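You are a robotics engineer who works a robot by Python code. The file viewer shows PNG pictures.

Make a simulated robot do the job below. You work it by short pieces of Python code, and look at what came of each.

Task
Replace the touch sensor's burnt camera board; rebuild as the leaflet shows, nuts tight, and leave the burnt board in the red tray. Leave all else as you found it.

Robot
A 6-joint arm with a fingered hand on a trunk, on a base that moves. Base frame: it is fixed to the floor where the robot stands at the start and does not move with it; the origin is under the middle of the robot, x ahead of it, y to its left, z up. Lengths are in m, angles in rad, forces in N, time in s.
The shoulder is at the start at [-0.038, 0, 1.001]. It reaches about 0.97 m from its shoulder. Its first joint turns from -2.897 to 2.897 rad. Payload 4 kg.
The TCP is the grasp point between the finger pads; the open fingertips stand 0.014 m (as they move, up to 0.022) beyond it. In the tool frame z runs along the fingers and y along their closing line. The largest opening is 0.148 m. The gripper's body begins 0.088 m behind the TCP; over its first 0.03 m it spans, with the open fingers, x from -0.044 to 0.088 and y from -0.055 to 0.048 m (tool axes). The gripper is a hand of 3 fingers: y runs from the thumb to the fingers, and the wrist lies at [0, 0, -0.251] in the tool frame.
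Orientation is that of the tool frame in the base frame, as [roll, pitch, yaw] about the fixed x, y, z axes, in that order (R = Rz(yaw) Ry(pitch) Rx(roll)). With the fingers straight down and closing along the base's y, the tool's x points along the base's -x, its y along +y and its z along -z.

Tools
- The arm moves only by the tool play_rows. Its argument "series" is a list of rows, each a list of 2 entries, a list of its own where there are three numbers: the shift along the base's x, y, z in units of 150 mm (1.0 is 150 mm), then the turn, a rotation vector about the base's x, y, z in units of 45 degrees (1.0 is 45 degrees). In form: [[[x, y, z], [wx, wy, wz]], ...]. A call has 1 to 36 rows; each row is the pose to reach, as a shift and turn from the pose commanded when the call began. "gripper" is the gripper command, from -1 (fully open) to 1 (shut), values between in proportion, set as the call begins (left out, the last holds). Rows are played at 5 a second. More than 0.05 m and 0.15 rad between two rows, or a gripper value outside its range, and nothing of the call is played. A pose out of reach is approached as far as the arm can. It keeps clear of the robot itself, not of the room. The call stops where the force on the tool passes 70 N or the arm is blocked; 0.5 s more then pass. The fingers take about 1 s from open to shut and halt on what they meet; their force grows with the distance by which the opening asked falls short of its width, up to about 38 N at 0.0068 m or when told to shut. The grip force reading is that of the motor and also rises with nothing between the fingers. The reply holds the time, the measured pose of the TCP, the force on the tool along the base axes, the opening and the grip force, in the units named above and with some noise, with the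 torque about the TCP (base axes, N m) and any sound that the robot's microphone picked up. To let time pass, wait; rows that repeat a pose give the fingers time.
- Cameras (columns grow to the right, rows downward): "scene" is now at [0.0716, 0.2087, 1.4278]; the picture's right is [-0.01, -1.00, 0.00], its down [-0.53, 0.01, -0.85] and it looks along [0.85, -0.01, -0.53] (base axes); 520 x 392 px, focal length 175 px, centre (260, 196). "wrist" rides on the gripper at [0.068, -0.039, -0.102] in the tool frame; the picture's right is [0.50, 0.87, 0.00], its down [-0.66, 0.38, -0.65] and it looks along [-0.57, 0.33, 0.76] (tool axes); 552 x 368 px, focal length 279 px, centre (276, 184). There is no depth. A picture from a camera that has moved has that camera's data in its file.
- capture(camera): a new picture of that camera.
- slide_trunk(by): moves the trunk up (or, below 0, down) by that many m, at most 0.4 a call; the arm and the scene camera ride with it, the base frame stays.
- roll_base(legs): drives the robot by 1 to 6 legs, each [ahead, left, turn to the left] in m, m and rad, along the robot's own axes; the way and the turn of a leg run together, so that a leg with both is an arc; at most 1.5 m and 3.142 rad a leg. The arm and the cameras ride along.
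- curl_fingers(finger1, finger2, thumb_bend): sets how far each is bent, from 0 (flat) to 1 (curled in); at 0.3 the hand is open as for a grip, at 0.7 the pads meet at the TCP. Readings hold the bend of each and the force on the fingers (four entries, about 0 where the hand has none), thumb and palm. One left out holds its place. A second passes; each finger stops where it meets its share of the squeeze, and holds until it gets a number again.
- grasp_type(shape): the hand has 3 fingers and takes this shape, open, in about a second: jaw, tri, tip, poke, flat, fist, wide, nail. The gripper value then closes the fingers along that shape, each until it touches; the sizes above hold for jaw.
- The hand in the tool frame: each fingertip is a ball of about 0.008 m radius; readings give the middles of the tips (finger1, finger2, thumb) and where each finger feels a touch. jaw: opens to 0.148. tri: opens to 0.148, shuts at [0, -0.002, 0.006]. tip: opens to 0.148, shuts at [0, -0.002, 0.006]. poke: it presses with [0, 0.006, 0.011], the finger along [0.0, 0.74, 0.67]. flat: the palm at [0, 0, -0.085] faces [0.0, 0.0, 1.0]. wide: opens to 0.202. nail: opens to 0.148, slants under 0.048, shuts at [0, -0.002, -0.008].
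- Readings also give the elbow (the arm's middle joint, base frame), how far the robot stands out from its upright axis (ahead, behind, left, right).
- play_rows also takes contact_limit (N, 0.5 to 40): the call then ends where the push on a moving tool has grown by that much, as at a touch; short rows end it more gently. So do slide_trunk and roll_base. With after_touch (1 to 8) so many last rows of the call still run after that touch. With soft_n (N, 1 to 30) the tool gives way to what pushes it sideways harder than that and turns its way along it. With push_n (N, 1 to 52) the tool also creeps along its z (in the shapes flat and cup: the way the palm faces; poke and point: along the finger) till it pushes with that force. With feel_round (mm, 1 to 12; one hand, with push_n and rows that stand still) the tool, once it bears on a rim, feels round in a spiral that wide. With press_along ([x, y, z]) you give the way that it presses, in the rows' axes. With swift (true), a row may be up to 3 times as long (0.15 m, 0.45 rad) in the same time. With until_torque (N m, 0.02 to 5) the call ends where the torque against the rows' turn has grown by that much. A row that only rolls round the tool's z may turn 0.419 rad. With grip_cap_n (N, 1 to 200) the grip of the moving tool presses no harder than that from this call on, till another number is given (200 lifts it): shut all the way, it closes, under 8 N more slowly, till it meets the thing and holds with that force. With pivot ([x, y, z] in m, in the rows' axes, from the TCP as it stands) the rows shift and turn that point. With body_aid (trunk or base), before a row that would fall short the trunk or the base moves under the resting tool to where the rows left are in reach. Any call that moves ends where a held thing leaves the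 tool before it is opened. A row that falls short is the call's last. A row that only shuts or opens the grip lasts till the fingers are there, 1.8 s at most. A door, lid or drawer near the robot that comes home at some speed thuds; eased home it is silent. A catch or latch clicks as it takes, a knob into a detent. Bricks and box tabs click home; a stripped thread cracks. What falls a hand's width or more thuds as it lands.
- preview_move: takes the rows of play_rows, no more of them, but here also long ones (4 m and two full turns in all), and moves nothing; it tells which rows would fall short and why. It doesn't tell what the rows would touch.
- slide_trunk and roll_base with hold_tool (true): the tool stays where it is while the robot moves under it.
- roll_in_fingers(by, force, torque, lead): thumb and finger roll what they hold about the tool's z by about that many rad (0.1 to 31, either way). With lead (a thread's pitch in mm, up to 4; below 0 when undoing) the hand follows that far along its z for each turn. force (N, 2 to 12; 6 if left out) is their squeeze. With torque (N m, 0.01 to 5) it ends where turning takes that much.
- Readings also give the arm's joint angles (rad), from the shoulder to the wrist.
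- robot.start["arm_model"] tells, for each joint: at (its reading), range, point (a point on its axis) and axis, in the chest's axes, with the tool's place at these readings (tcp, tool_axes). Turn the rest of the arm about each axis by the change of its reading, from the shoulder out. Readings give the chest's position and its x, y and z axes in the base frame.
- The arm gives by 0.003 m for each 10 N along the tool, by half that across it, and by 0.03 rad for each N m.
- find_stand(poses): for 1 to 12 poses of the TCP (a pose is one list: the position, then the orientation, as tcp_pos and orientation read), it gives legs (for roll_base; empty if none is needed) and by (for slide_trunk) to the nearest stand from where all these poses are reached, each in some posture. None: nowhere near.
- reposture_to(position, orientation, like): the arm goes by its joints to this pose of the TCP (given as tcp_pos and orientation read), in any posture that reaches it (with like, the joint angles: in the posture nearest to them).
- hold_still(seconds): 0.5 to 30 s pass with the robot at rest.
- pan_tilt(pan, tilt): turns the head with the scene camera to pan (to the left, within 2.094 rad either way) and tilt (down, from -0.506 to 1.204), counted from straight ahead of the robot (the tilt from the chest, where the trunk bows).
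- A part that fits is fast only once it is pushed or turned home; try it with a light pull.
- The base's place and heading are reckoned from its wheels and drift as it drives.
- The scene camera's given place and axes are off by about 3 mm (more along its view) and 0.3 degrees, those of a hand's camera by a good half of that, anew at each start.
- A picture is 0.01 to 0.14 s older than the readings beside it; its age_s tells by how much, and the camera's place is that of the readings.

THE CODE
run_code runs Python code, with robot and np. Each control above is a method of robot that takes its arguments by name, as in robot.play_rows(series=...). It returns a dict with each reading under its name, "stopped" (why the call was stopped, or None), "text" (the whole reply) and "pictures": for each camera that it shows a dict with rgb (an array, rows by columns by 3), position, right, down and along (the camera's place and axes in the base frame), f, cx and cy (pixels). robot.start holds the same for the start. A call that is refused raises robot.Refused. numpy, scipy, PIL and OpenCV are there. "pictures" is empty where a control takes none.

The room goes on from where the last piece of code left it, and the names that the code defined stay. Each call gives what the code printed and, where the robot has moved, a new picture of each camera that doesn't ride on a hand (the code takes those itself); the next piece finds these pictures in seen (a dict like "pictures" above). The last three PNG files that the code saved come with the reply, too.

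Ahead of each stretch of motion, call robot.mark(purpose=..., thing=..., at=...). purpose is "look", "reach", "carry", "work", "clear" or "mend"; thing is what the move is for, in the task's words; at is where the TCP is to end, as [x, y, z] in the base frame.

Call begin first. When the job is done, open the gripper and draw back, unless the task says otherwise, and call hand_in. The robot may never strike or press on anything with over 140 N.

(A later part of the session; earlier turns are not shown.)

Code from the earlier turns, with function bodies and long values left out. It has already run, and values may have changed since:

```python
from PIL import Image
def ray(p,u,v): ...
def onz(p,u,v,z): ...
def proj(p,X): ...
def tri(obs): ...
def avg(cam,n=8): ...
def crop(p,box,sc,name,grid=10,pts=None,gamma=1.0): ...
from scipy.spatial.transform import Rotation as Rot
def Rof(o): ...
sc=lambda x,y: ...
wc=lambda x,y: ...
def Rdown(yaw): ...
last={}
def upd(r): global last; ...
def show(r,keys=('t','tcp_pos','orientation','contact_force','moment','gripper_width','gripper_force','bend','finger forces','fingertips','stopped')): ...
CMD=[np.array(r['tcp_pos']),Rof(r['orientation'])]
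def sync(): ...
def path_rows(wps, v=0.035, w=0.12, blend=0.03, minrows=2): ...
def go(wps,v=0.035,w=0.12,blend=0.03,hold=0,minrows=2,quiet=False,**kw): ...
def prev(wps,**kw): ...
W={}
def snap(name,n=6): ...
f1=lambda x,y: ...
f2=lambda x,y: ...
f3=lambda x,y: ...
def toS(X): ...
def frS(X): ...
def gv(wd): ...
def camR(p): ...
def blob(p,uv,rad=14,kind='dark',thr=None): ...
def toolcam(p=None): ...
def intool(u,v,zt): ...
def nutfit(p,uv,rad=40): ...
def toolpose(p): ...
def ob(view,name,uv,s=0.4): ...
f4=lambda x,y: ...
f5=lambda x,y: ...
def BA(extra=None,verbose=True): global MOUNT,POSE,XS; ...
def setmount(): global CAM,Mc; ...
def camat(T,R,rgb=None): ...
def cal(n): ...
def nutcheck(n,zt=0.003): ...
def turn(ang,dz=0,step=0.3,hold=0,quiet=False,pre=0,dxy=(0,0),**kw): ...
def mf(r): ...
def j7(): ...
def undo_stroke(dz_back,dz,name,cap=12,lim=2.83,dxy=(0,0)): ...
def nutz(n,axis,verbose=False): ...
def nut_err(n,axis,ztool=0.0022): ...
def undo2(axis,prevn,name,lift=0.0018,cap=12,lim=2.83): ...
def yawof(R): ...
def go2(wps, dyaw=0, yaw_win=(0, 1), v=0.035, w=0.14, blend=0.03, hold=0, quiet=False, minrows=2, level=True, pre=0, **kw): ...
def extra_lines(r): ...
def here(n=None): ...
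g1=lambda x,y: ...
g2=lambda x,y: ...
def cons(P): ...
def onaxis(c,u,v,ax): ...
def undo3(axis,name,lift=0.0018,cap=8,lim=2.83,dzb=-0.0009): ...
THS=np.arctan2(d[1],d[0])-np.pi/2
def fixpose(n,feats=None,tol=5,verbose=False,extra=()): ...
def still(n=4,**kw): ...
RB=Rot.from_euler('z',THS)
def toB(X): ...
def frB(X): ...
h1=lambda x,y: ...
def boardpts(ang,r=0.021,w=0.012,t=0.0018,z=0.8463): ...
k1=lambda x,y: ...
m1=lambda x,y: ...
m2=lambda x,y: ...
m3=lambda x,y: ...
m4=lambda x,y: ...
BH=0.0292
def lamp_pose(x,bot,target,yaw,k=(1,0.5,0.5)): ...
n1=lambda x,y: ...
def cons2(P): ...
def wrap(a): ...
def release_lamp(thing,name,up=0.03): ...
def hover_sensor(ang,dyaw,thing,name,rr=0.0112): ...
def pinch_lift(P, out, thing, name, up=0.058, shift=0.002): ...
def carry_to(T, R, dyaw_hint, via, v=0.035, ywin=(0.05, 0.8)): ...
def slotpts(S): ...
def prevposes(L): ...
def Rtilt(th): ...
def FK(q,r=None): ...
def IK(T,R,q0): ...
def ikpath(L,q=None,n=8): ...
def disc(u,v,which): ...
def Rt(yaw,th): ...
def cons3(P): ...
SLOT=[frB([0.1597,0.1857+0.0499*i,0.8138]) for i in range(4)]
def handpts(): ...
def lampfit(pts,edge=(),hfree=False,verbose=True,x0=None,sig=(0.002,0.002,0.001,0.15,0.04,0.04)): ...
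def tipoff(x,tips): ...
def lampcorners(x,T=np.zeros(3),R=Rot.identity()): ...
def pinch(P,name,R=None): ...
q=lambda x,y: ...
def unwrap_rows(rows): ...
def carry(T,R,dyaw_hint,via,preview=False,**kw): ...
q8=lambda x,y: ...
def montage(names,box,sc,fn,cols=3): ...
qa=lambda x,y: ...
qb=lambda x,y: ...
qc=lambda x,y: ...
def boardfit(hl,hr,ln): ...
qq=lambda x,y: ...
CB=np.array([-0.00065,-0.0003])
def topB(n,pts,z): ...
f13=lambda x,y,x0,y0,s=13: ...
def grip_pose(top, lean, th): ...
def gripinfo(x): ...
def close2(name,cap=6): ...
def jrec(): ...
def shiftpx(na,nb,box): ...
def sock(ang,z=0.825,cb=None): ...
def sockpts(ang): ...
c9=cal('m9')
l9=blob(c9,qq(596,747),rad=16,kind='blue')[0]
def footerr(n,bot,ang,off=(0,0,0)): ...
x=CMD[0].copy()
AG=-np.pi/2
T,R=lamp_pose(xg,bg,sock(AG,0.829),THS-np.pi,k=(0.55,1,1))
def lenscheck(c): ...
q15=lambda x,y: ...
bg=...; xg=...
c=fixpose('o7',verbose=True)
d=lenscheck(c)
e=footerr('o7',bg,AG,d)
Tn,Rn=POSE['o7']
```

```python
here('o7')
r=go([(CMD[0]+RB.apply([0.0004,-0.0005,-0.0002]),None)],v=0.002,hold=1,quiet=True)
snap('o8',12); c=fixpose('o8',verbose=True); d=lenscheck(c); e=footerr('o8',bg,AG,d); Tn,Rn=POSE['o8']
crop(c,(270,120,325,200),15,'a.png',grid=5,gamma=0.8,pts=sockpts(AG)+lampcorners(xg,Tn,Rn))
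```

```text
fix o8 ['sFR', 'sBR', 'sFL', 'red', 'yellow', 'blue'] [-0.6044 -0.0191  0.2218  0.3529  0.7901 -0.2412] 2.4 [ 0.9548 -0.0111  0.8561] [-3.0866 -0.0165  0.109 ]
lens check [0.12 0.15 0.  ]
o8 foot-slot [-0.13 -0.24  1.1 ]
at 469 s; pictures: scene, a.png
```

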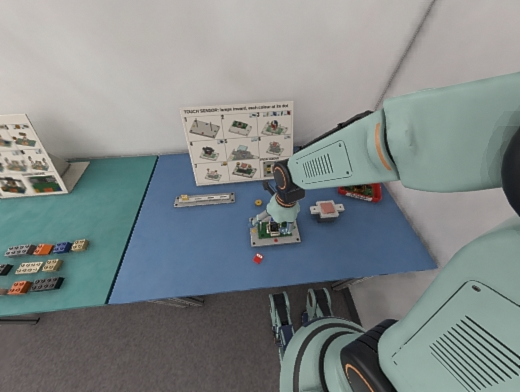

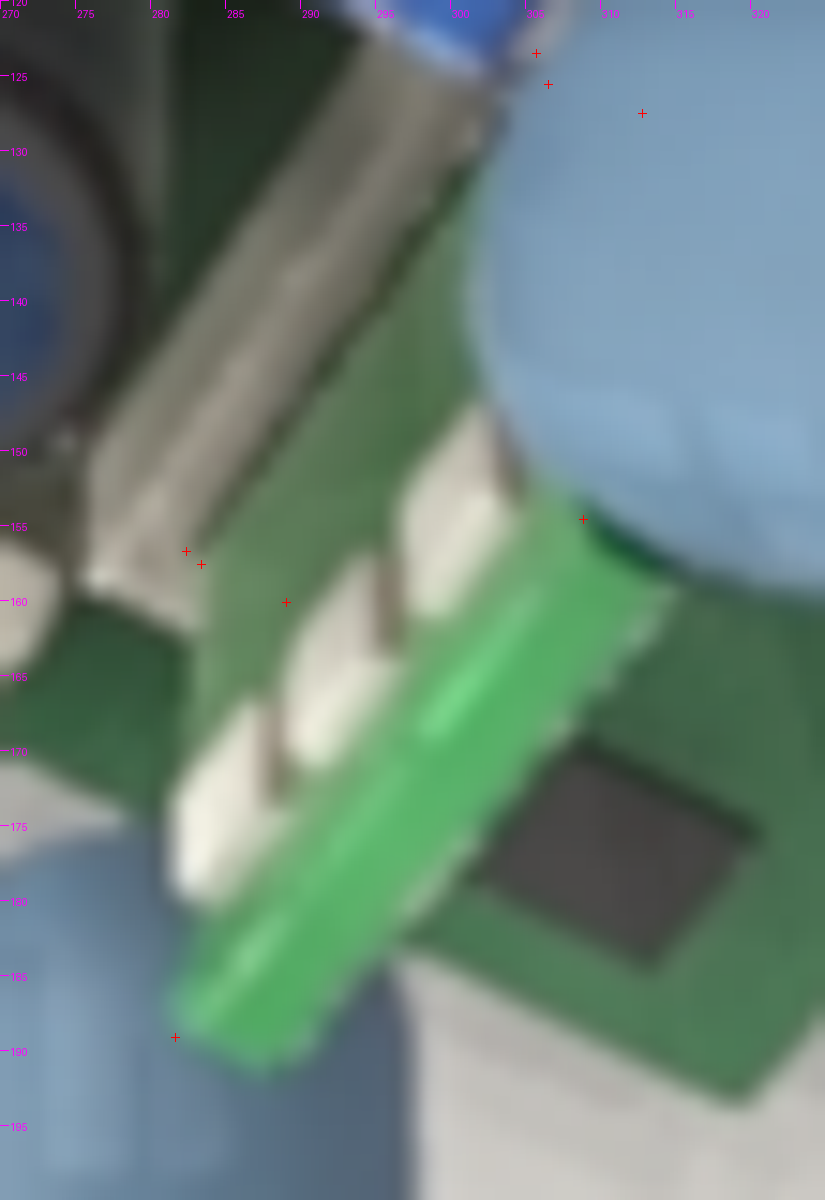

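```python
here('o8')
robot.mark(purpose='work',thing='green lamp board',at=list(CMD[0]+[0,0,-0.010]))
r=go([(CMD[0]+RB.apply([0.0001,0,-0.0045]),None)],v=0.0012,contact_limit=1.5)
snap('o9',12); c=fixpose('o9',verbose=True); d=lenscheck(c); e=footerr('o9',bg,AG,d); Tn,Rn=POSE['o9']
print(shiftpx('o8','o9',(284,150,308,186)))
crop(c,(270,120,325,200),15,'a.png',grid=5,gamma=0.8,pts=sockpts(AG)+lampcorners(xg,Tn,Rn))
```

```text
t: 469.8 | tcp_pos: [0.955, -0.0117, 0.8514] | orientation: [-3.087, -0.017, 0.109] | contact_force: [0.3, -0.1, -0.4] | moment: [-0.01, -0.01, -0.02] | gripper_width: 0.0881 | gripper_force: 4.0 | bend: [0.62, 0.63, 0.3] | finger forces: [4.3, 4.2, 0.0, 0.0, 0.0, 0.0] | fingertips: [[0.0174, 0.01, 0.0072], [-0.018, 0.0107, 0.007], [0.0002, -0.0905, 0.0029]] | stopped: None
  fix o9 ['sFR', 'sBR', 'red', 'yellow', 'blue'] [-0.0701  0.2509 -0.5193  0.2392  0.4708  0.0237] 2.7 [ 0.9546 -0.0112  0.8515] [-3.0871 -0.0175  0.1097]
lens check [0.04 0.12 0.  ]
o9 foot-slot [-0.2  -0.26 -3.45]
(array([0.  , 0.25]), 0.9602710008621216)
at 470 s; pictures: scene, a.png
```

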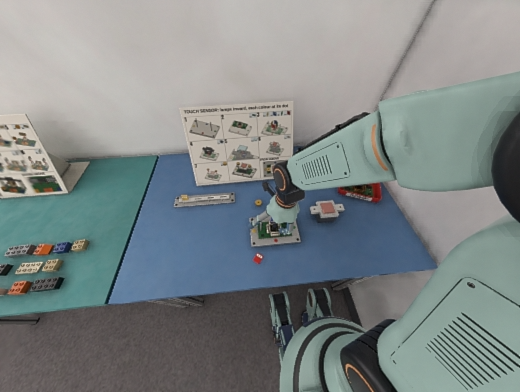

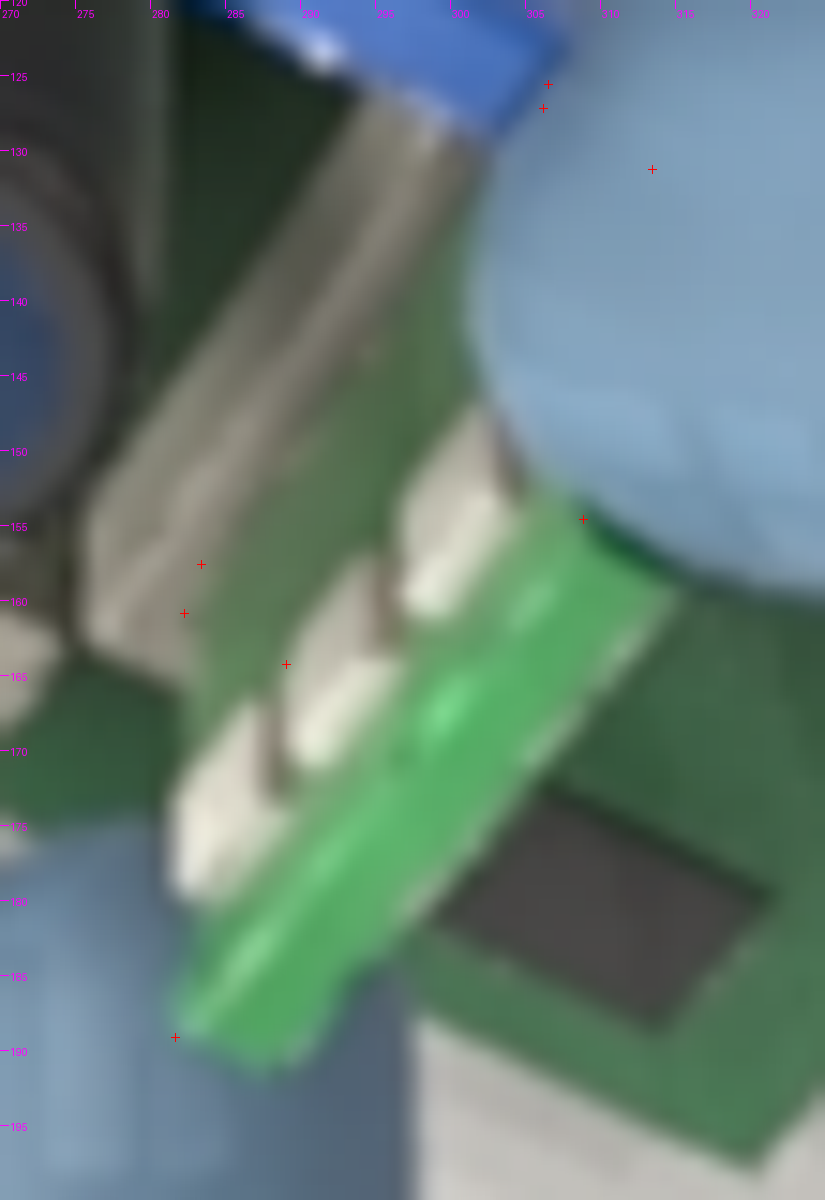

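```python
here('o9')
r=go([(CMD[0]+RB.apply([0.0001,0.0002,-0.0059]),None)],v=0.0015,contact_limit=2)
snap('o10',8); c=fixpose('o10',verbose=True); e=footerr('o10',bg,AG); d,mx=shiftpx('o9','o10',(284,150,308,186)); print(d,mx)
if e[2]<-0.0078 and np.abs(d).max()<1.5:
    here('o10')
    robot.mark(purpose='clear',thing='green lamp board',at=list(CMD[0]+[0,0,0.03]))
    r=upd(robot.curl_fingers(finger1=0.595,finger2=0.595,thumb_bend=0.23)); print(r['bend'],r['finger forces'])
    if max(r['finger forces'][:2])>0.4 or max(r['bend'][:2])>0.612: r=upd(robot.hold_still(seconds=0.5)); print(r['bend'],r['finger forces'])
    go([(CMD[0]+[0,0,0.03],None)],v=0.012)
    snap('o11',10); c=fixpose('o11',verbose=True); lenscheck(c)
    crop(c,(220,60,340,180),10,'a.png',pts=sum([sockpts(a*np.pi/2) for a in(1,2)],[])+[p+RB.apply([CB[0],CB[1],0]) for a in(0,AG) for p in boardpts(a,r=0.02093)])
```

```text
t: 471.1 | tcp_pos: [0.9556, -0.0109, 0.8458] | orientation: [-3.087, -0.017, 0.109] | contact_force: [-0.6, -0.8, 1.9] | moment: [-0.06, -0.01, 0.01] | gripper_width: 0.0881 | gripper_force: 5.0 | bend: [0.62, 0.63, 0.3] | finger forces: [4.6, 4.7, 0.1, 0.0, 0.0, 0.0] | fingertips: [[0.0174, 0.01, 0.0072], [-0.018, 0.0107, 0.007], [0.0002, -0.0905, 0.0029]] | stopped: None
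  fix o10 ['sFR', 'sBR', 'red', 'yellow', 'blue'] [-0.3062  0.418   0.516   0.2504  0.603   0.3686] 2.8 [ 0.9549 -0.0111  0.8464] [-3.0874 -0.0177  0.1095]
o10 foot-slot [ 0.13 -0.11 -8.52]
[0.125 0.5  ] 0.9462001919746399
[0.59, 0.59, 0.3] [0.0, 0.1, 0.0, 0.0, 0.0, 0.0]
t: 473.4 | tcp_pos: [0.9554, -0.0097, 0.8764] | orientation: [-3.086, -0.019, 0.108] | contact_force: [0.7, -0.9, 0.9] | moment: [-0.02, 0.01, 0.02] | gripper_width: 0.0986 | gripper_force: 0.1 | bend: [0.59, 0.59, 0.3] | finger forces: [0.1, 0.0, 0.0, 0.0, 0.0, 0.1] | fingertips: [[0.0249, 0.014, 0.0056], [-0.0253, 0.0138, 0.0066], [0.0003, -0.0969, -0.0009]] | stopped: None
  fix o11 ['sFR', 'sBR', 'sFL', 'red', 'yellow', 'blue'] [ 0.952  -0.3165 -0.3744  0.1129  0.0593  0.4896] 2.4 [ 0.9553 -0.0103  0.876 ] [-3.0864 -0.0183  0.1092]
lens check [0.02 0.14 0.  ]
at 473 s; pictures: scene, a.png
```

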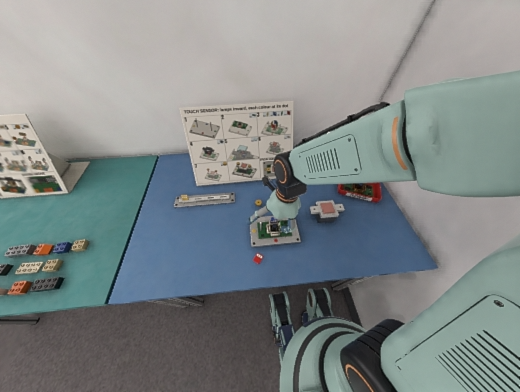

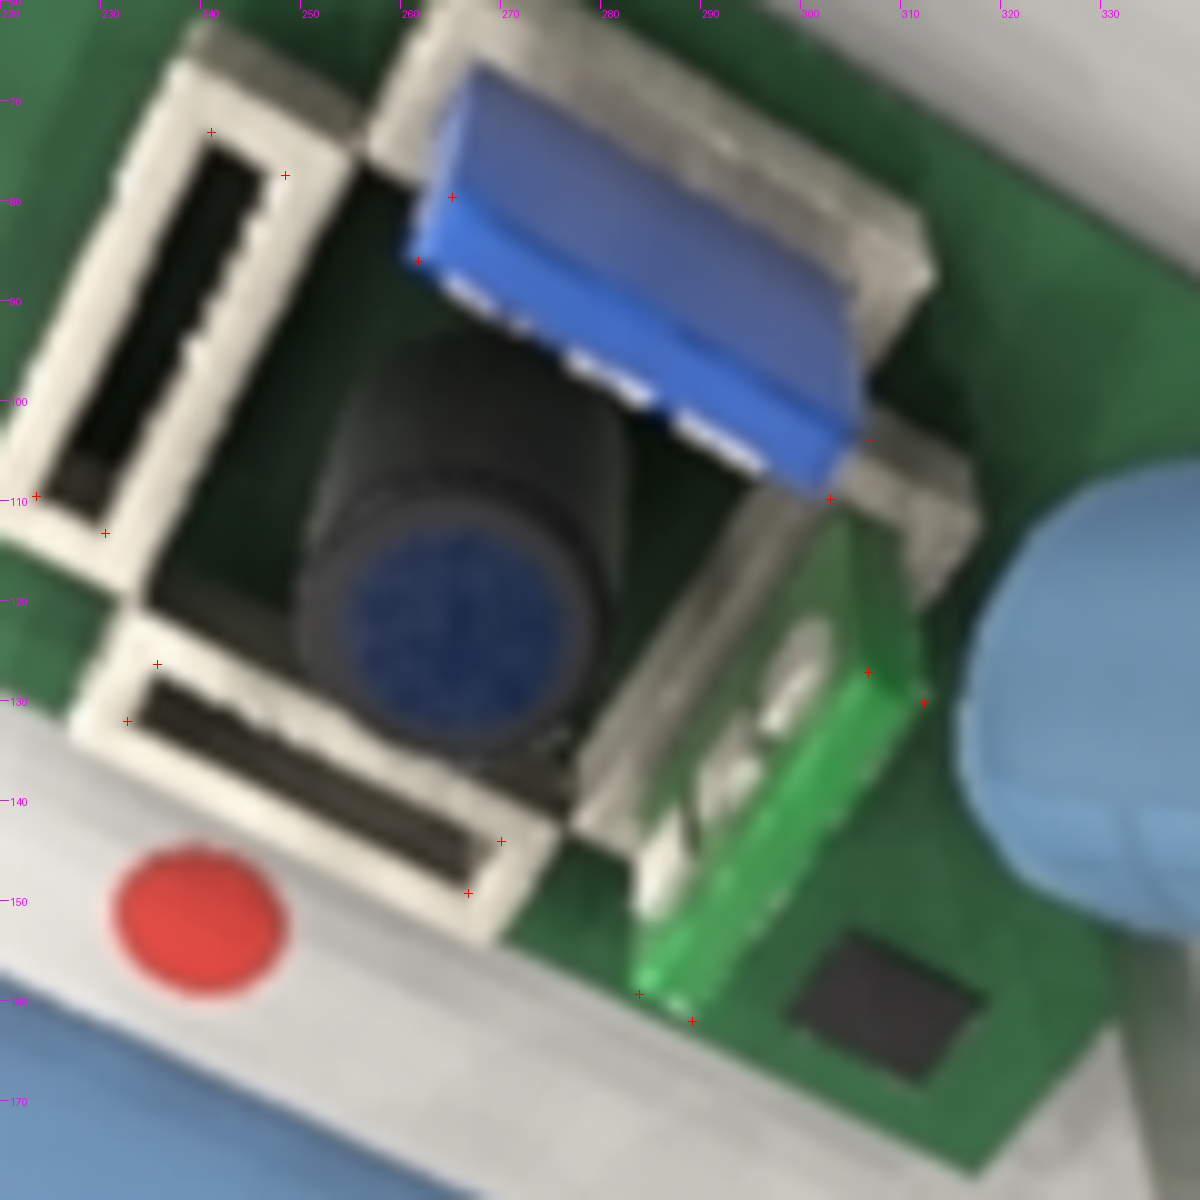

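```python
GP=np.array([0,0.0121,0.0068]); lean=np.radians(14.5)
Pg,Rg=grip_pose([0.1661,0.3347,0.8342],lean,np.radians(10))
here('o11'); x=CMD[0].copy()
robot.mark(purpose='reach',thing='yellow lamp board',at=list(Pg))
Ph=Pg-Rg.apply([0,0,0.019])
r=carry(Ph,Rg,1.57,[[x[0],x[1],0.918],[Ph[0]-0.002,Ph[1]-0.015,0.912]],ywin=(0.14,0.85))
snap('p1',10); c=fixpose('p1',verbose=True)
crop(c,(260,95,330,185),12,'a.png',grid=5,pts=slotpts(SLOT[3]))
Image.fromarray(W['p1']['rgb']).resize((1104,736),Image.BICUBIC).save('b.png')
```

```text
t: 476.9 | tcp_pos: [1.0686, 0.3353, 0.8968] | orientation: [-2.967, 0.001, 1.679] | contact_force: [-0.6, 0.2, 0.2] | moment: [0.0, -0.01, -0.02] | gripper_width: 0.0986 | gripper_force: 0.0 | bend: [0.59, 0.59, 0.3] | finger forces: [0.0, 0.2, 0.0, 0.0, 0.0, 0.0] | fingertips: [[0.0249, 0.014, 0.0056], [-0.0253, 0.0138, 0.0066], [0.0003, -0.0969, -0.0009]] | stopped: None
  j7 0.726 ['out of reach, approached as far as the arm can: row 15 (row 15: the arm is stretched; short by 0.009 m and 0.0 rad)']
  fix p1 ['rS1', 'rS2', 'rS3', 'rS4'] [ 0.4011  0.1353 -0.0916  0.243  -0.2837  0.1356] 0.2 [1.0686 0.3347 0.8963] [-2.966   0.001   1.6795]
at 477 s; pictures: scene, a.png, b.png
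```

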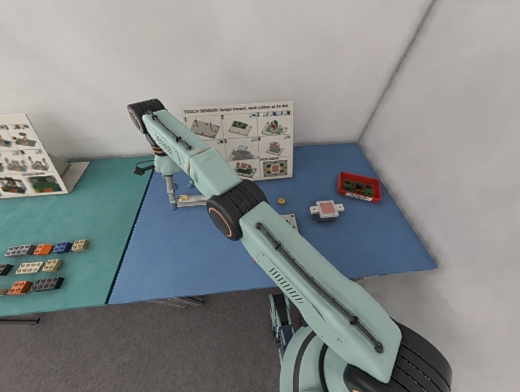

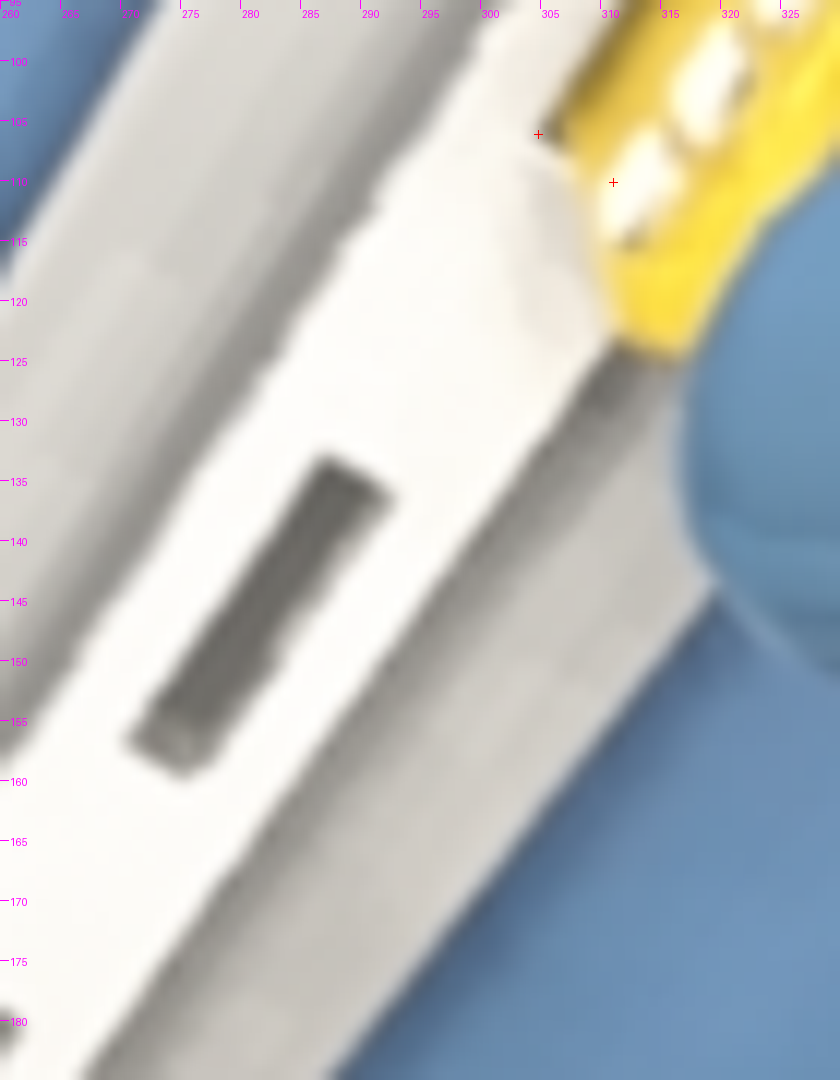

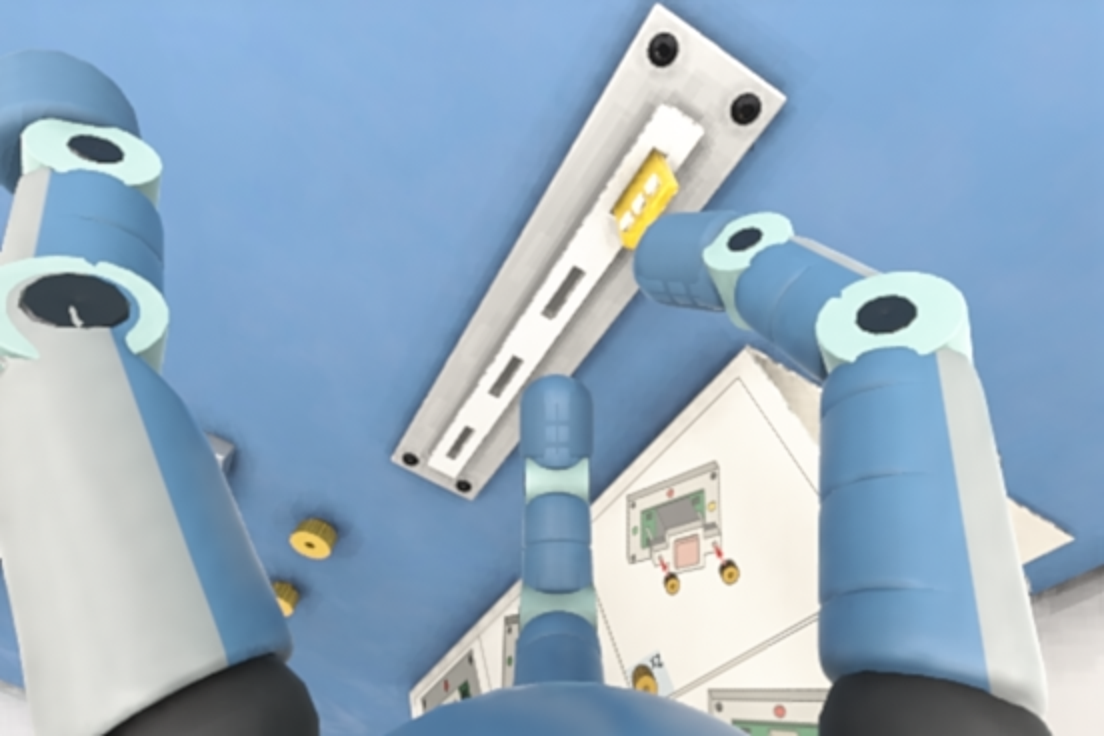

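```python
print(last['text']); 
q0=np.array(last['joint angles']); q0[3]=0.5; q0[1]-=0.2
for th in(10,7,5,3,0):
    Pg,Rg=grip_pose([0.1661,0.3347,0.8342],lean,np.radians(th))
    print(th,[(IK(Pg+[0,0,dz],Rg,q0)[0][3].round(2),round(IK(Pg+[0,0,dz],Rg,q0)[1],4)) for dz in(0,0.02,0.06)])
```

```text
t: 476.9
tcp_pos: [1.0686, 0.3353, 0.8968]
orientation: [-2.967, 0.001, 1.679]
contact_force: [-0.6, 0.2, 0.2]
moment: [0.0, -0.01, -0.02]
gripper_width: 0.0986
gripper_force: 0.0
shape: fingers
bend: [0.59, 0.59, 0.3]
finger forces: [0.0, 0.2, 0.0, 0.0, 0.0, 0.0]
fingertips: [[0.0249, 0.014, 0.0056], [-0.0253, 0.0138, 0.0066], [0.0003, -0.0969, -0.0009]]
joint angles: [-0.717, 1.112, 0.0, 0.232, -0.014, 1.784, 0.726]
elbow: [0.8782, 0.0988, 1.0796]
out of reach, approached as far as the arm can: row 15 (row 15: the arm is stretched; short by 0.009 m and 0.0 rad)
joints allow a turn about the tool's z of: [2.269, -3.665]
trunk travel left (down, up): [-0.15, 0.167]
robot x, y, heading: [0.6594, -0.164, 0.121]
stands out: [0.574, 0.316, 0.542, 0.26]
chest position: [0.5896, -0.1724, 1.0065]
chest axes: [[0.9737, 0.1163, -0.1958], [-0.1185, 0.993, 0.0003], [0.1945, 0.0229, 0.9806]]
head pan, tilt: [-0.101, 0.951]
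10 [(np.float64(0.21), np.float64(0.0004)), (np.float64(0.21), np.float64(0.002)), (np.float64(0.21), np.float64(0.0063))]
7 [(np.float64(0.53), np.float64(0.0)), (np.float64(0.48), np.float64(0.0)), (np.float64(0.21), np.float64(0.0001))]
5 [(np.float64(0.63), np.float64(0.0)), (np.float64(0.6), np.float64(0.0)), (np.float64(0.48), np.float64(0.0))]
3 [(np.float64(0.71), np.float64(0.0)), (np.float64(0.68), np.float64(0.0)), (np.float64(0.59), np.float64(0.0))]
0 [(np.float64(0.81), np.float64(0.0)), (np.float64(0.79), np.float64(0.0)), (np.float64(0.71), np.float64(0.0))]
at 477 s; pictures: none, as the robot has not moved
```

```python
print(robot.preview_move(series=[[[0,0,0],[0,0,0]]])['text']); print(POSE['p1'][0]+POSE['p1'][1].apply(W['p1']['tips']))
Pg,Rg=grip_pose([0.1661,0.3347,0.8342],lean,np.radians(5))
here('p1'); Ph=Pg-Rg.apply([0,0,0.020])
r=go([(Ph,Rg)],v=0.012,hold=1)
snap('p2',10); c=fixpose('p2',verbose=True); print(Ph,extra_lines(r))
crop(c,(260,95,330,185),12,'a.png',grid=5,pts=slotpts(SLOT[3]))
```

```text
every row is in reach
fingertips at the last pose, as now bent (base frame): [[1.079, 0.361, 0.888], [1.085, 0.312, 0.888], [0.975, 0.325, 0.914]]
[[1.0787 0.3609 0.8883]
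 [1.0837 0.3109 0.8874]
 [0.9739 0.3247 0.9141]]
t: 478.4 | tcp_pos: [1.0707, 0.3516, 0.8557] | orientation: [-3.05, 0.002, 1.682] | contact_force: [-0.3, 0.3, 0.5] | moment: [0.0, 0.03, 0.01] | gripper_width: 0.0986 | gripper_force: 0.0 | bend: [0.59, 0.59, 0.3] | finger forces: [0.1, 0.1, 0.0, 0.1, 0.0, 0.0] | fingertips: [[0.0249, 0.014, 0.0056], [-0.0253, 0.0138, 0.0066], [0.0003, -0.0969, -0.0009]] | stopped: None
  fix p2 ['rS1', 'rS2', 'rS3', 'rS4'] [-0.1289 -0.6148 -0.65    0.8249  0.2455  0.0649] 0.4 [1.0705 0.3501 0.8552] [-3.0501 -0.0001  1.6829]
[1.0701 0.3502 0.8552] []
at 478 s; pictures: scene, a.png
```

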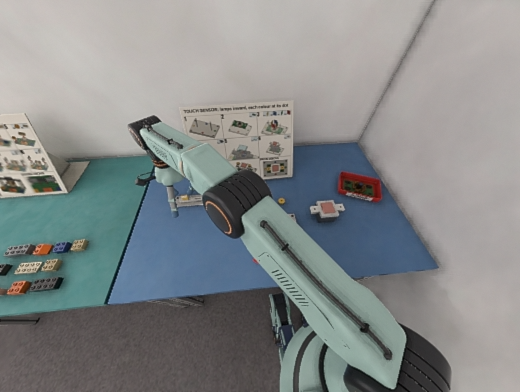

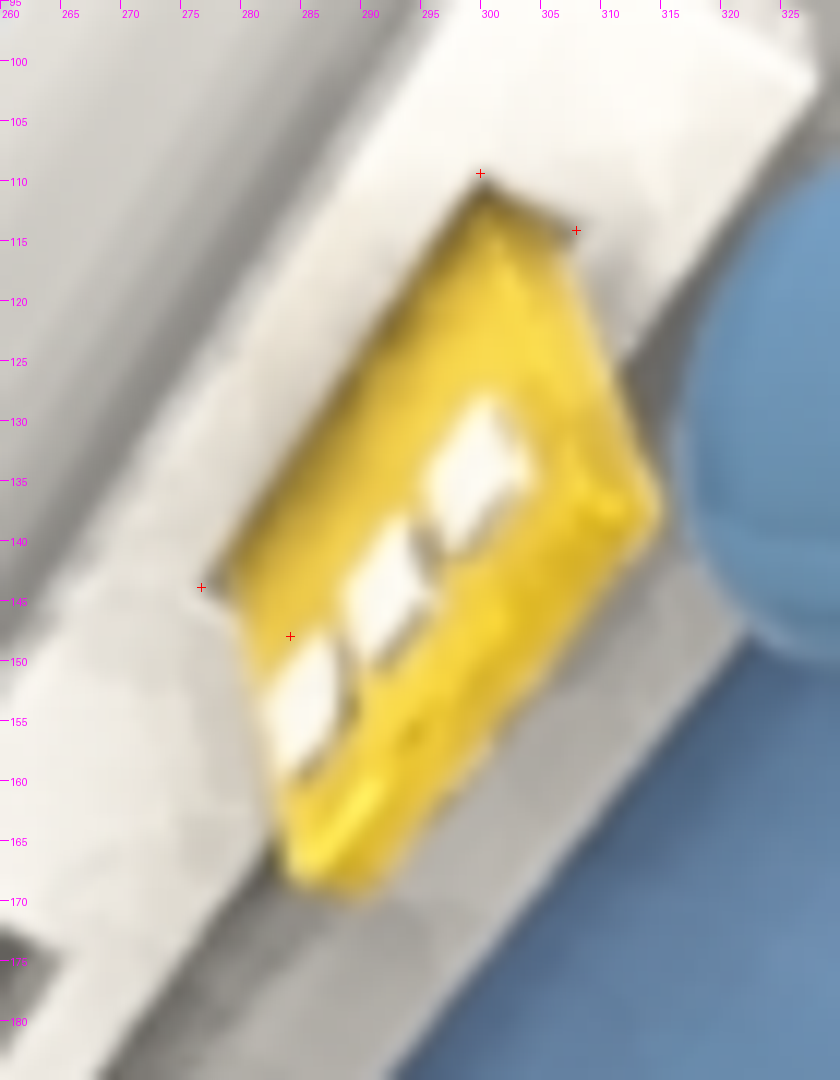

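```python
top=topB('p2',[f13(*p,260,95,12) for p in[(590,488),(665,515),(288,880),(365,905)]],0.8347)
here('p2')
G=frB(np.array(top)-0.007*np.array([np.sin(lean),0,np.cos(lean)])); Pg=G-CMD[1].apply([0,0.0122,0.0068]); print(RB.inv().apply(Pg-CMD[0])*1000)
go([(Pg-CMD[1].apply([0,0,0.012]),None),(Pg,None)],v=0.007,blend=0.006,quiet=True,hold=1)
snap('p3',10); c=fixpose('p3',verbose=True); print('grip point in tool',POSE['p3'][1].inv().apply(G-POSE['p3'][0])*1000,last['finger forces'])
crop(c,(255,110,345,210),12,'a.png')
```

```text
p2 [[163.9, 346.7], [167.3, 347.4], [163.5, 322.5], [167.3, 323.2]] [165.49 334.94 834.7 ]
[ -2.8701   0.5192 -19.3515]
  fix p3 ['rS1', 'rS2', 'rS3'] [ 0.1933 -0.5815  0.2275 -0.2074 -0.0029 -0.2416] 0.3 [1.068  0.3507 0.8351] [-3.0505  0.0007  1.6827]
grip point in tool [-0.4175 11.7304  6.1185] [0.1, 0.0, 0.1, 0.0, 0.0, 0.1]
at 480 s; pictures: scene, a.png
```

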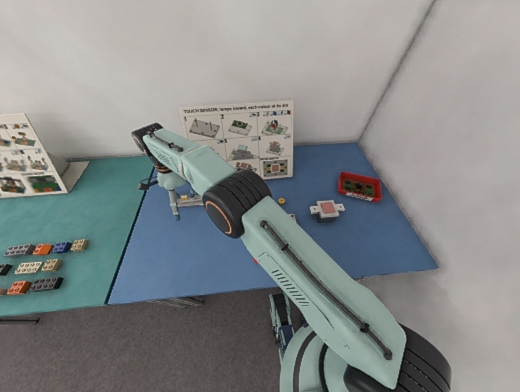

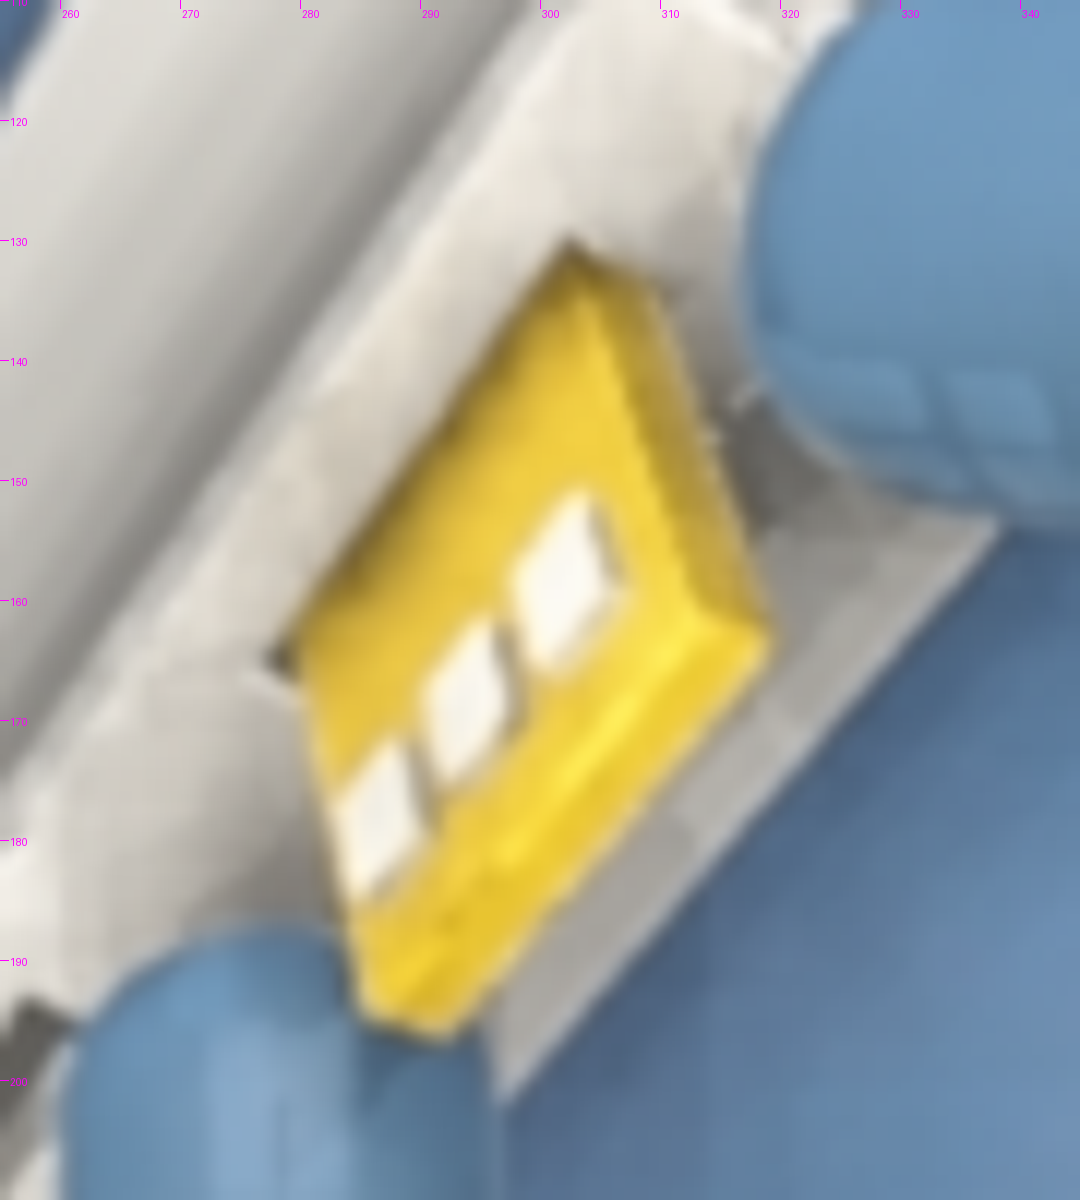

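```python
zt=POSE['p3'][1].inv().apply(frB(top)-POSE['p3'][0]); print(zt*1000)
xo,bo=lampfit({(1,-1,1):q(700,615),(1,1,1):q(775,645),(-1,-1,1):q(362,1020),(-1,1,1):q(447,1043)},x0=[0,0.0126,zt[2],0.16,0,0,BH],sig=(0.002,0.002,0.0004,0.01,0.01,0.04))
g=gripinfo(xo)
if abs(g[0])<0.001 and 0.0115<g[1]<0.0126:
    c=close2('p4'); crop(c,(255,110,345,210),12,'a.png')
```

```text
[-0.4171 12.8591 -0.7899]
top [-0.4193 12.8684 -0.9349] rot deg [ 9.1396 -0.242   0.1793] h 0.0292 bottom [-0.5348  8.2301 27.8942] res 1.3
mid-plane at tip height [-0.45 11.61  6.9 ] ends y [np.float64(11.64), np.float64(11.57)]
touch [2.6, 2.7] held [4.8, 4.8, 0.0, 0.1, 0.1, 0.0] [[0.0181, 0.0106, 0.0075], [-0.0177, 0.01, 0.0068]] [ 0.27 -0.1  -0.18] ['touch: [[0.0119, 0.0112, 0.0075], [-0.0123, 0.0099, 0.0064], -]']
  fix p4 ['rS1', 'rS2', 'rS3', 'rS4'] [ 0.2986 -0.5139  0.2301  0.1316 -0.0752 -0.3253] 0.3 [1.0681 0.3507 0.8353] [-3.0506  0.0003  1.6827]
at 481 s; pictures: scene, a.png
```

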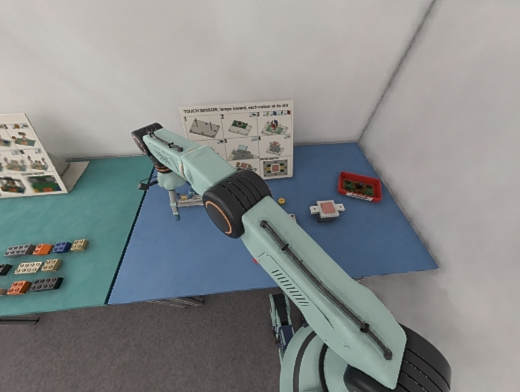

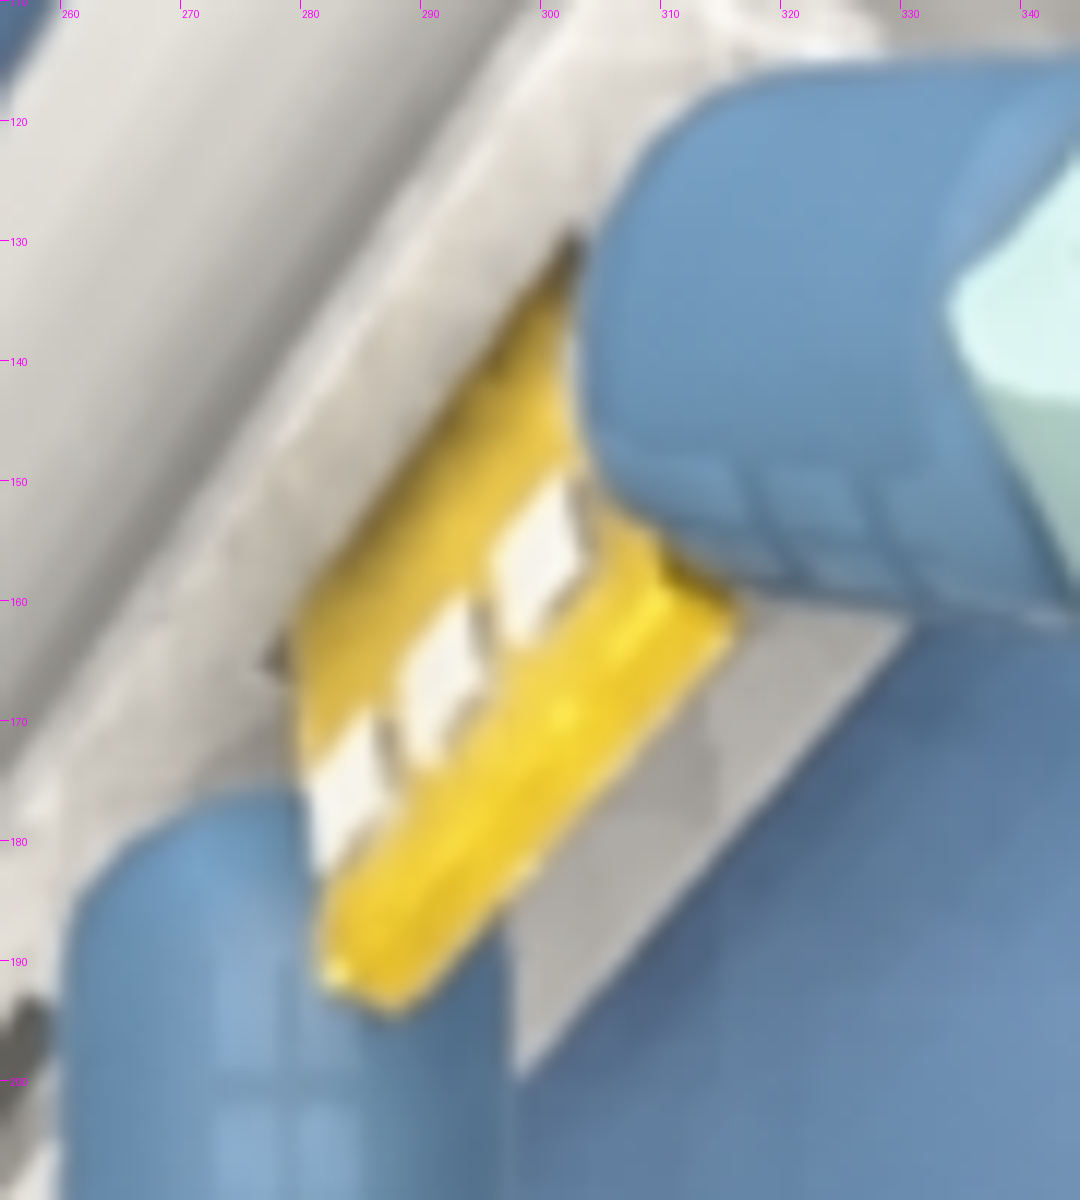

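```python
xy_,by=lampfit({(1,-1,1):q(660,575),(1,1,1):q(745,612),(-1,-1,1):q(320,988),(-1,1,1):q(402,1022)},edge=[(((-1,-1,0),(-1,-1,1)),q(290,670))],x0=[0,0.0105,-0.0012,0.08,0,0,BH],sig=(0.002,0.002,0.0004,0.03,0.015,0.04))
g=gripinfo(xy_)
```

```text
top [ 0.4593 10.3976 -1.3825] rot deg [ 3.8505 -0.6953  0.9439] h 0.0292 bottom [ 0.1214  8.434  27.7495] res 1.1
mid-plane at tip height [0.36 9.83 6.98] ends y [np.float64(10.03), np.float64(9.64)]
at 481 s; pictures: none, as the robot has not moved
```

```python
here('p4'); AY=np.pi/2
robot.mark(purpose='carry',thing='yellow lamp board',at=list(frB([-0.0006,0.0105,0.846])))
up=-CMD[1].apply(Rot.from_rotvec(xy_[3:6]).apply([0,0,1]))
r=go([(CMD[0]+up*0.018,None)],v=0.004)
snap('p5',12); c=fixpose('p5',verbose=True); crop(c,(270,120,325,200),15,'a.png',grid=5)
print(shiftpx('p4','p5',(284,150,308,186)))
```

```text
t: 483.0 | tcp_pos: [1.0691, 0.3513, 0.8524] | orientation: [-3.05, 0.002, 1.682] | contact_force: [-0.4, 0.3, -0.7] | moment: [0.01, -0.01, 0.0] | gripper_width: 0.0943 | gripper_force: 4.7 | bend: [0.63, 0.63, 0.3] | finger forces: [4.8, 4.7, 0.0, 0.0, 0.0, 0.0] | fingertips: [[0.0181, 0.0106, 0.0075], [-0.0177, 0.01, 0.0068], [0.0003, -0.0969, -0.0009]] | stopped: None
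  fix p5 ['rS1', 'rS2', 'rS3', 'rS4'] [ 0.8093  0.1837 -0.0272  0.5503 -0.2636 -0.4187] 0.5 [1.0705 0.3507 0.8529] [-3.0511  0.0007  1.6829]
(array([-2.5, -6. ]), 0.6669369339942932)
at 483 s; pictures: scene, a.png
```

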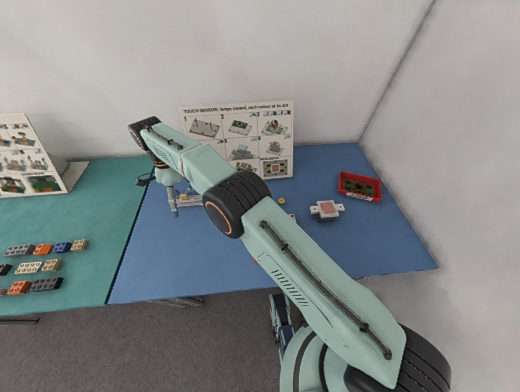

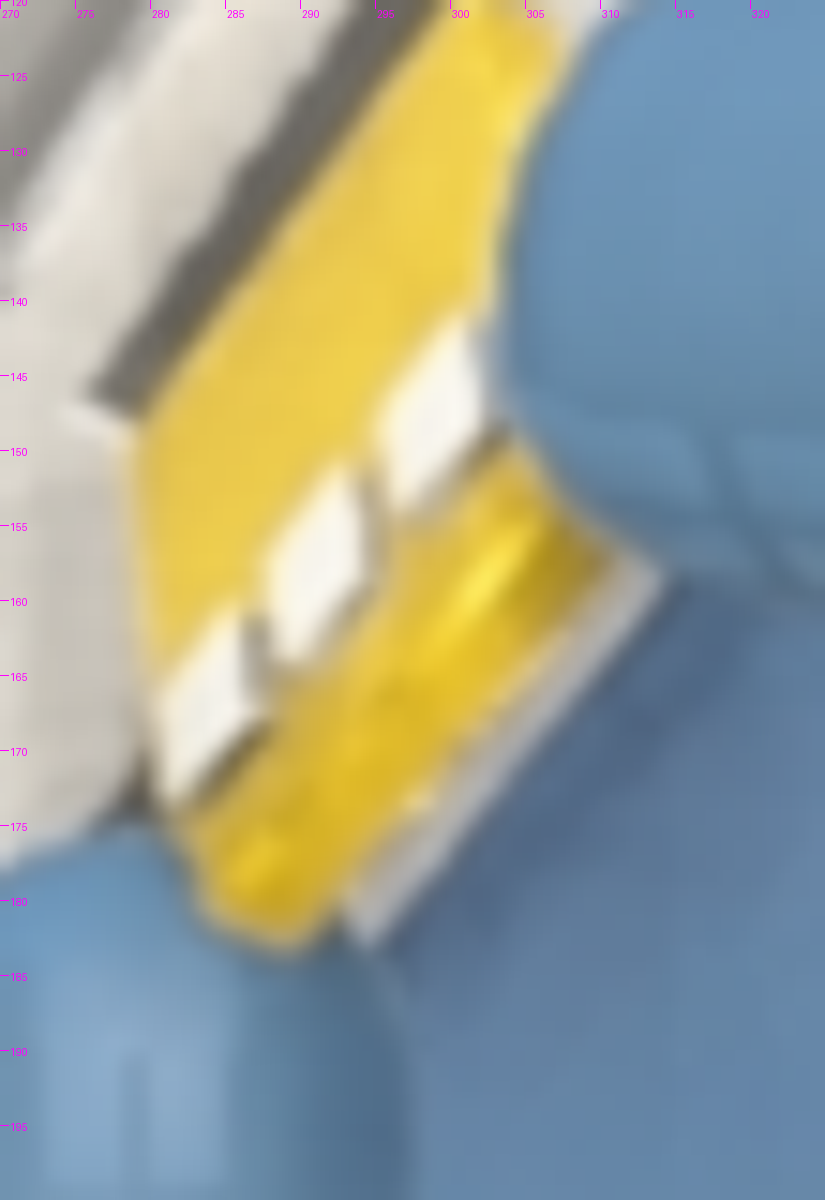

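```python
print(extra_lines(last))
xy2,by2=lampfit({(1,1,1):q15(622,572),(-1,-1,1):q15(200,912),(-1,1,1):q15(297,955),(-1,-1,0):q15(128,440)},edge=[(((-1,-1,0),(1,-1,0)),q15(440,10))],x0=[0,0.0105,0.006,0.05,0,0,BH],sig=(0.0007,0.002,0.003,0.1,0.03,0.04))
for n,b_ in(('p3',bo),('p4',by),('p5',by2)):
    Tn,Rn=POSE[n]; print(n,(toB(Tn+Rn.apply(b_))*1000).round(1))
crop(c,(235,80,355,210),8,'a.png',pts=slotpts(SLOT[3])+lampcorners(xy2,*POSE['p5']))
```

```text
['touch: [[0.0116, 0.0114, 0.0069], [-0.0124, 0.0101, 0.0073], -]']
top [-3.459  12.9205 10.4003] rot deg [ 5.6213  4.1416 -1.1908] h 0.0291 bottom [-1.3872 10.0463 39.3311] res 5.3
p3 [158.3 334.8 806.6]
p4 [158.6 335.5 806.9]
p5 [161.5 333.7 812.8]
at 483 s; pictures: a.png
```

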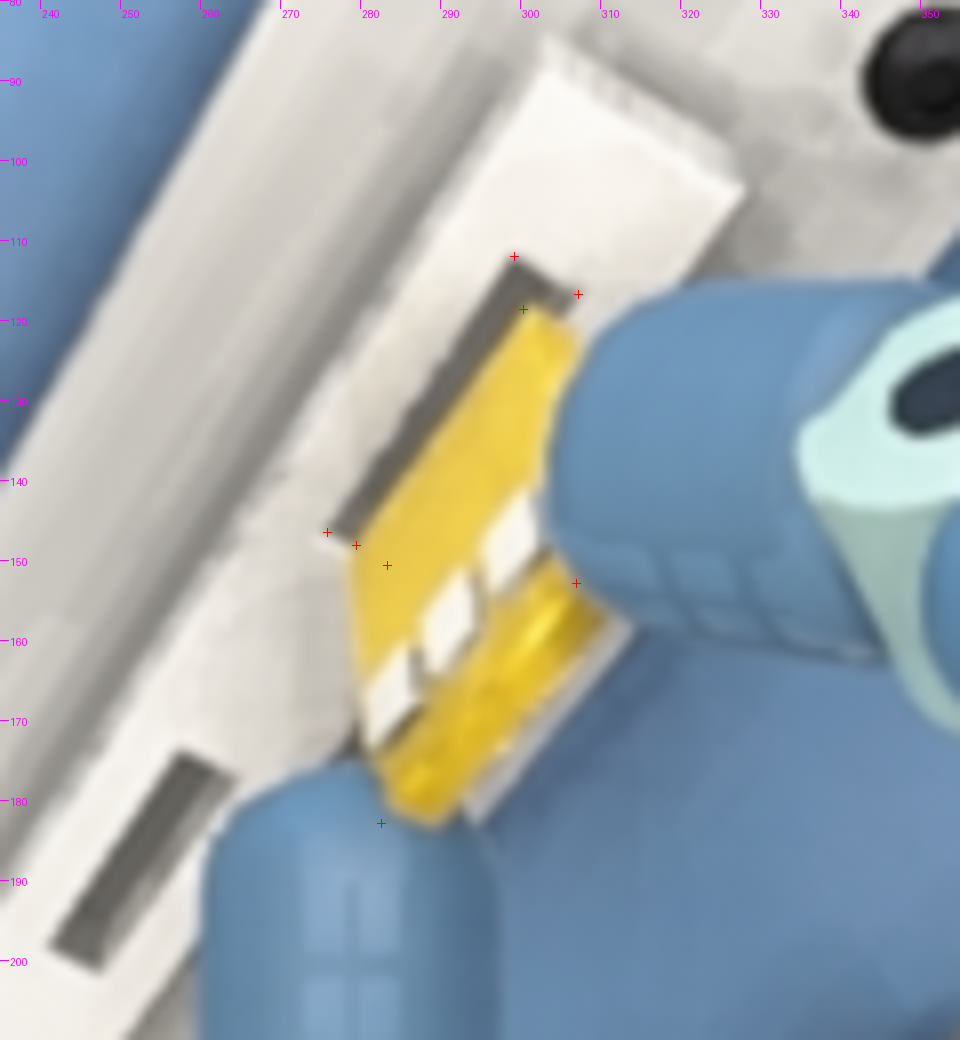

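```python
q8b=lambda x,y:(235+x/8,80+y/8)
xy2,by2=lampfit({(1,-1,0):q8b(531,302),(-1,-1,0):q8b(349,548),(-1,1,1):q8b(437,830)},edge=[(((-1,1,1),(1,1,1)),q8b(590,637)),(((-1,1,1),(1,1,1)),q8b(500,752)),(((-1,-1,0),(-1,-1,1)),q8b(364,720))],x0=[0,0.0105,0.006,0.05,0,0,BH],sig=(0.0004,0.002,0.003,0.1,0.03,0.04))
g=gripinfo(xy2); Tn,Rn=POSE['p5']; print((toB(Tn+Rn.apply(by2))*1000).round(1))
crop(c,(235,80,355,210),8,'a.png',pts=slotpts(SLOT[3])+lampcorners(xy2,*POSE['p5']))
```

```text
top [ 0.0733 11.2938  7.4907] rot deg [ 4.714  -0.185   1.1654] h 0.0292 bottom [ 0.0035  8.8936 36.589 ] res 2.2
mid-plane at tip height [ 0.07 11.33  7.  ] ends y [np.float64(11.58), np.float64(11.09)]
[160.6 335.1 815.6]
at 483 s; pictures: a.png
```

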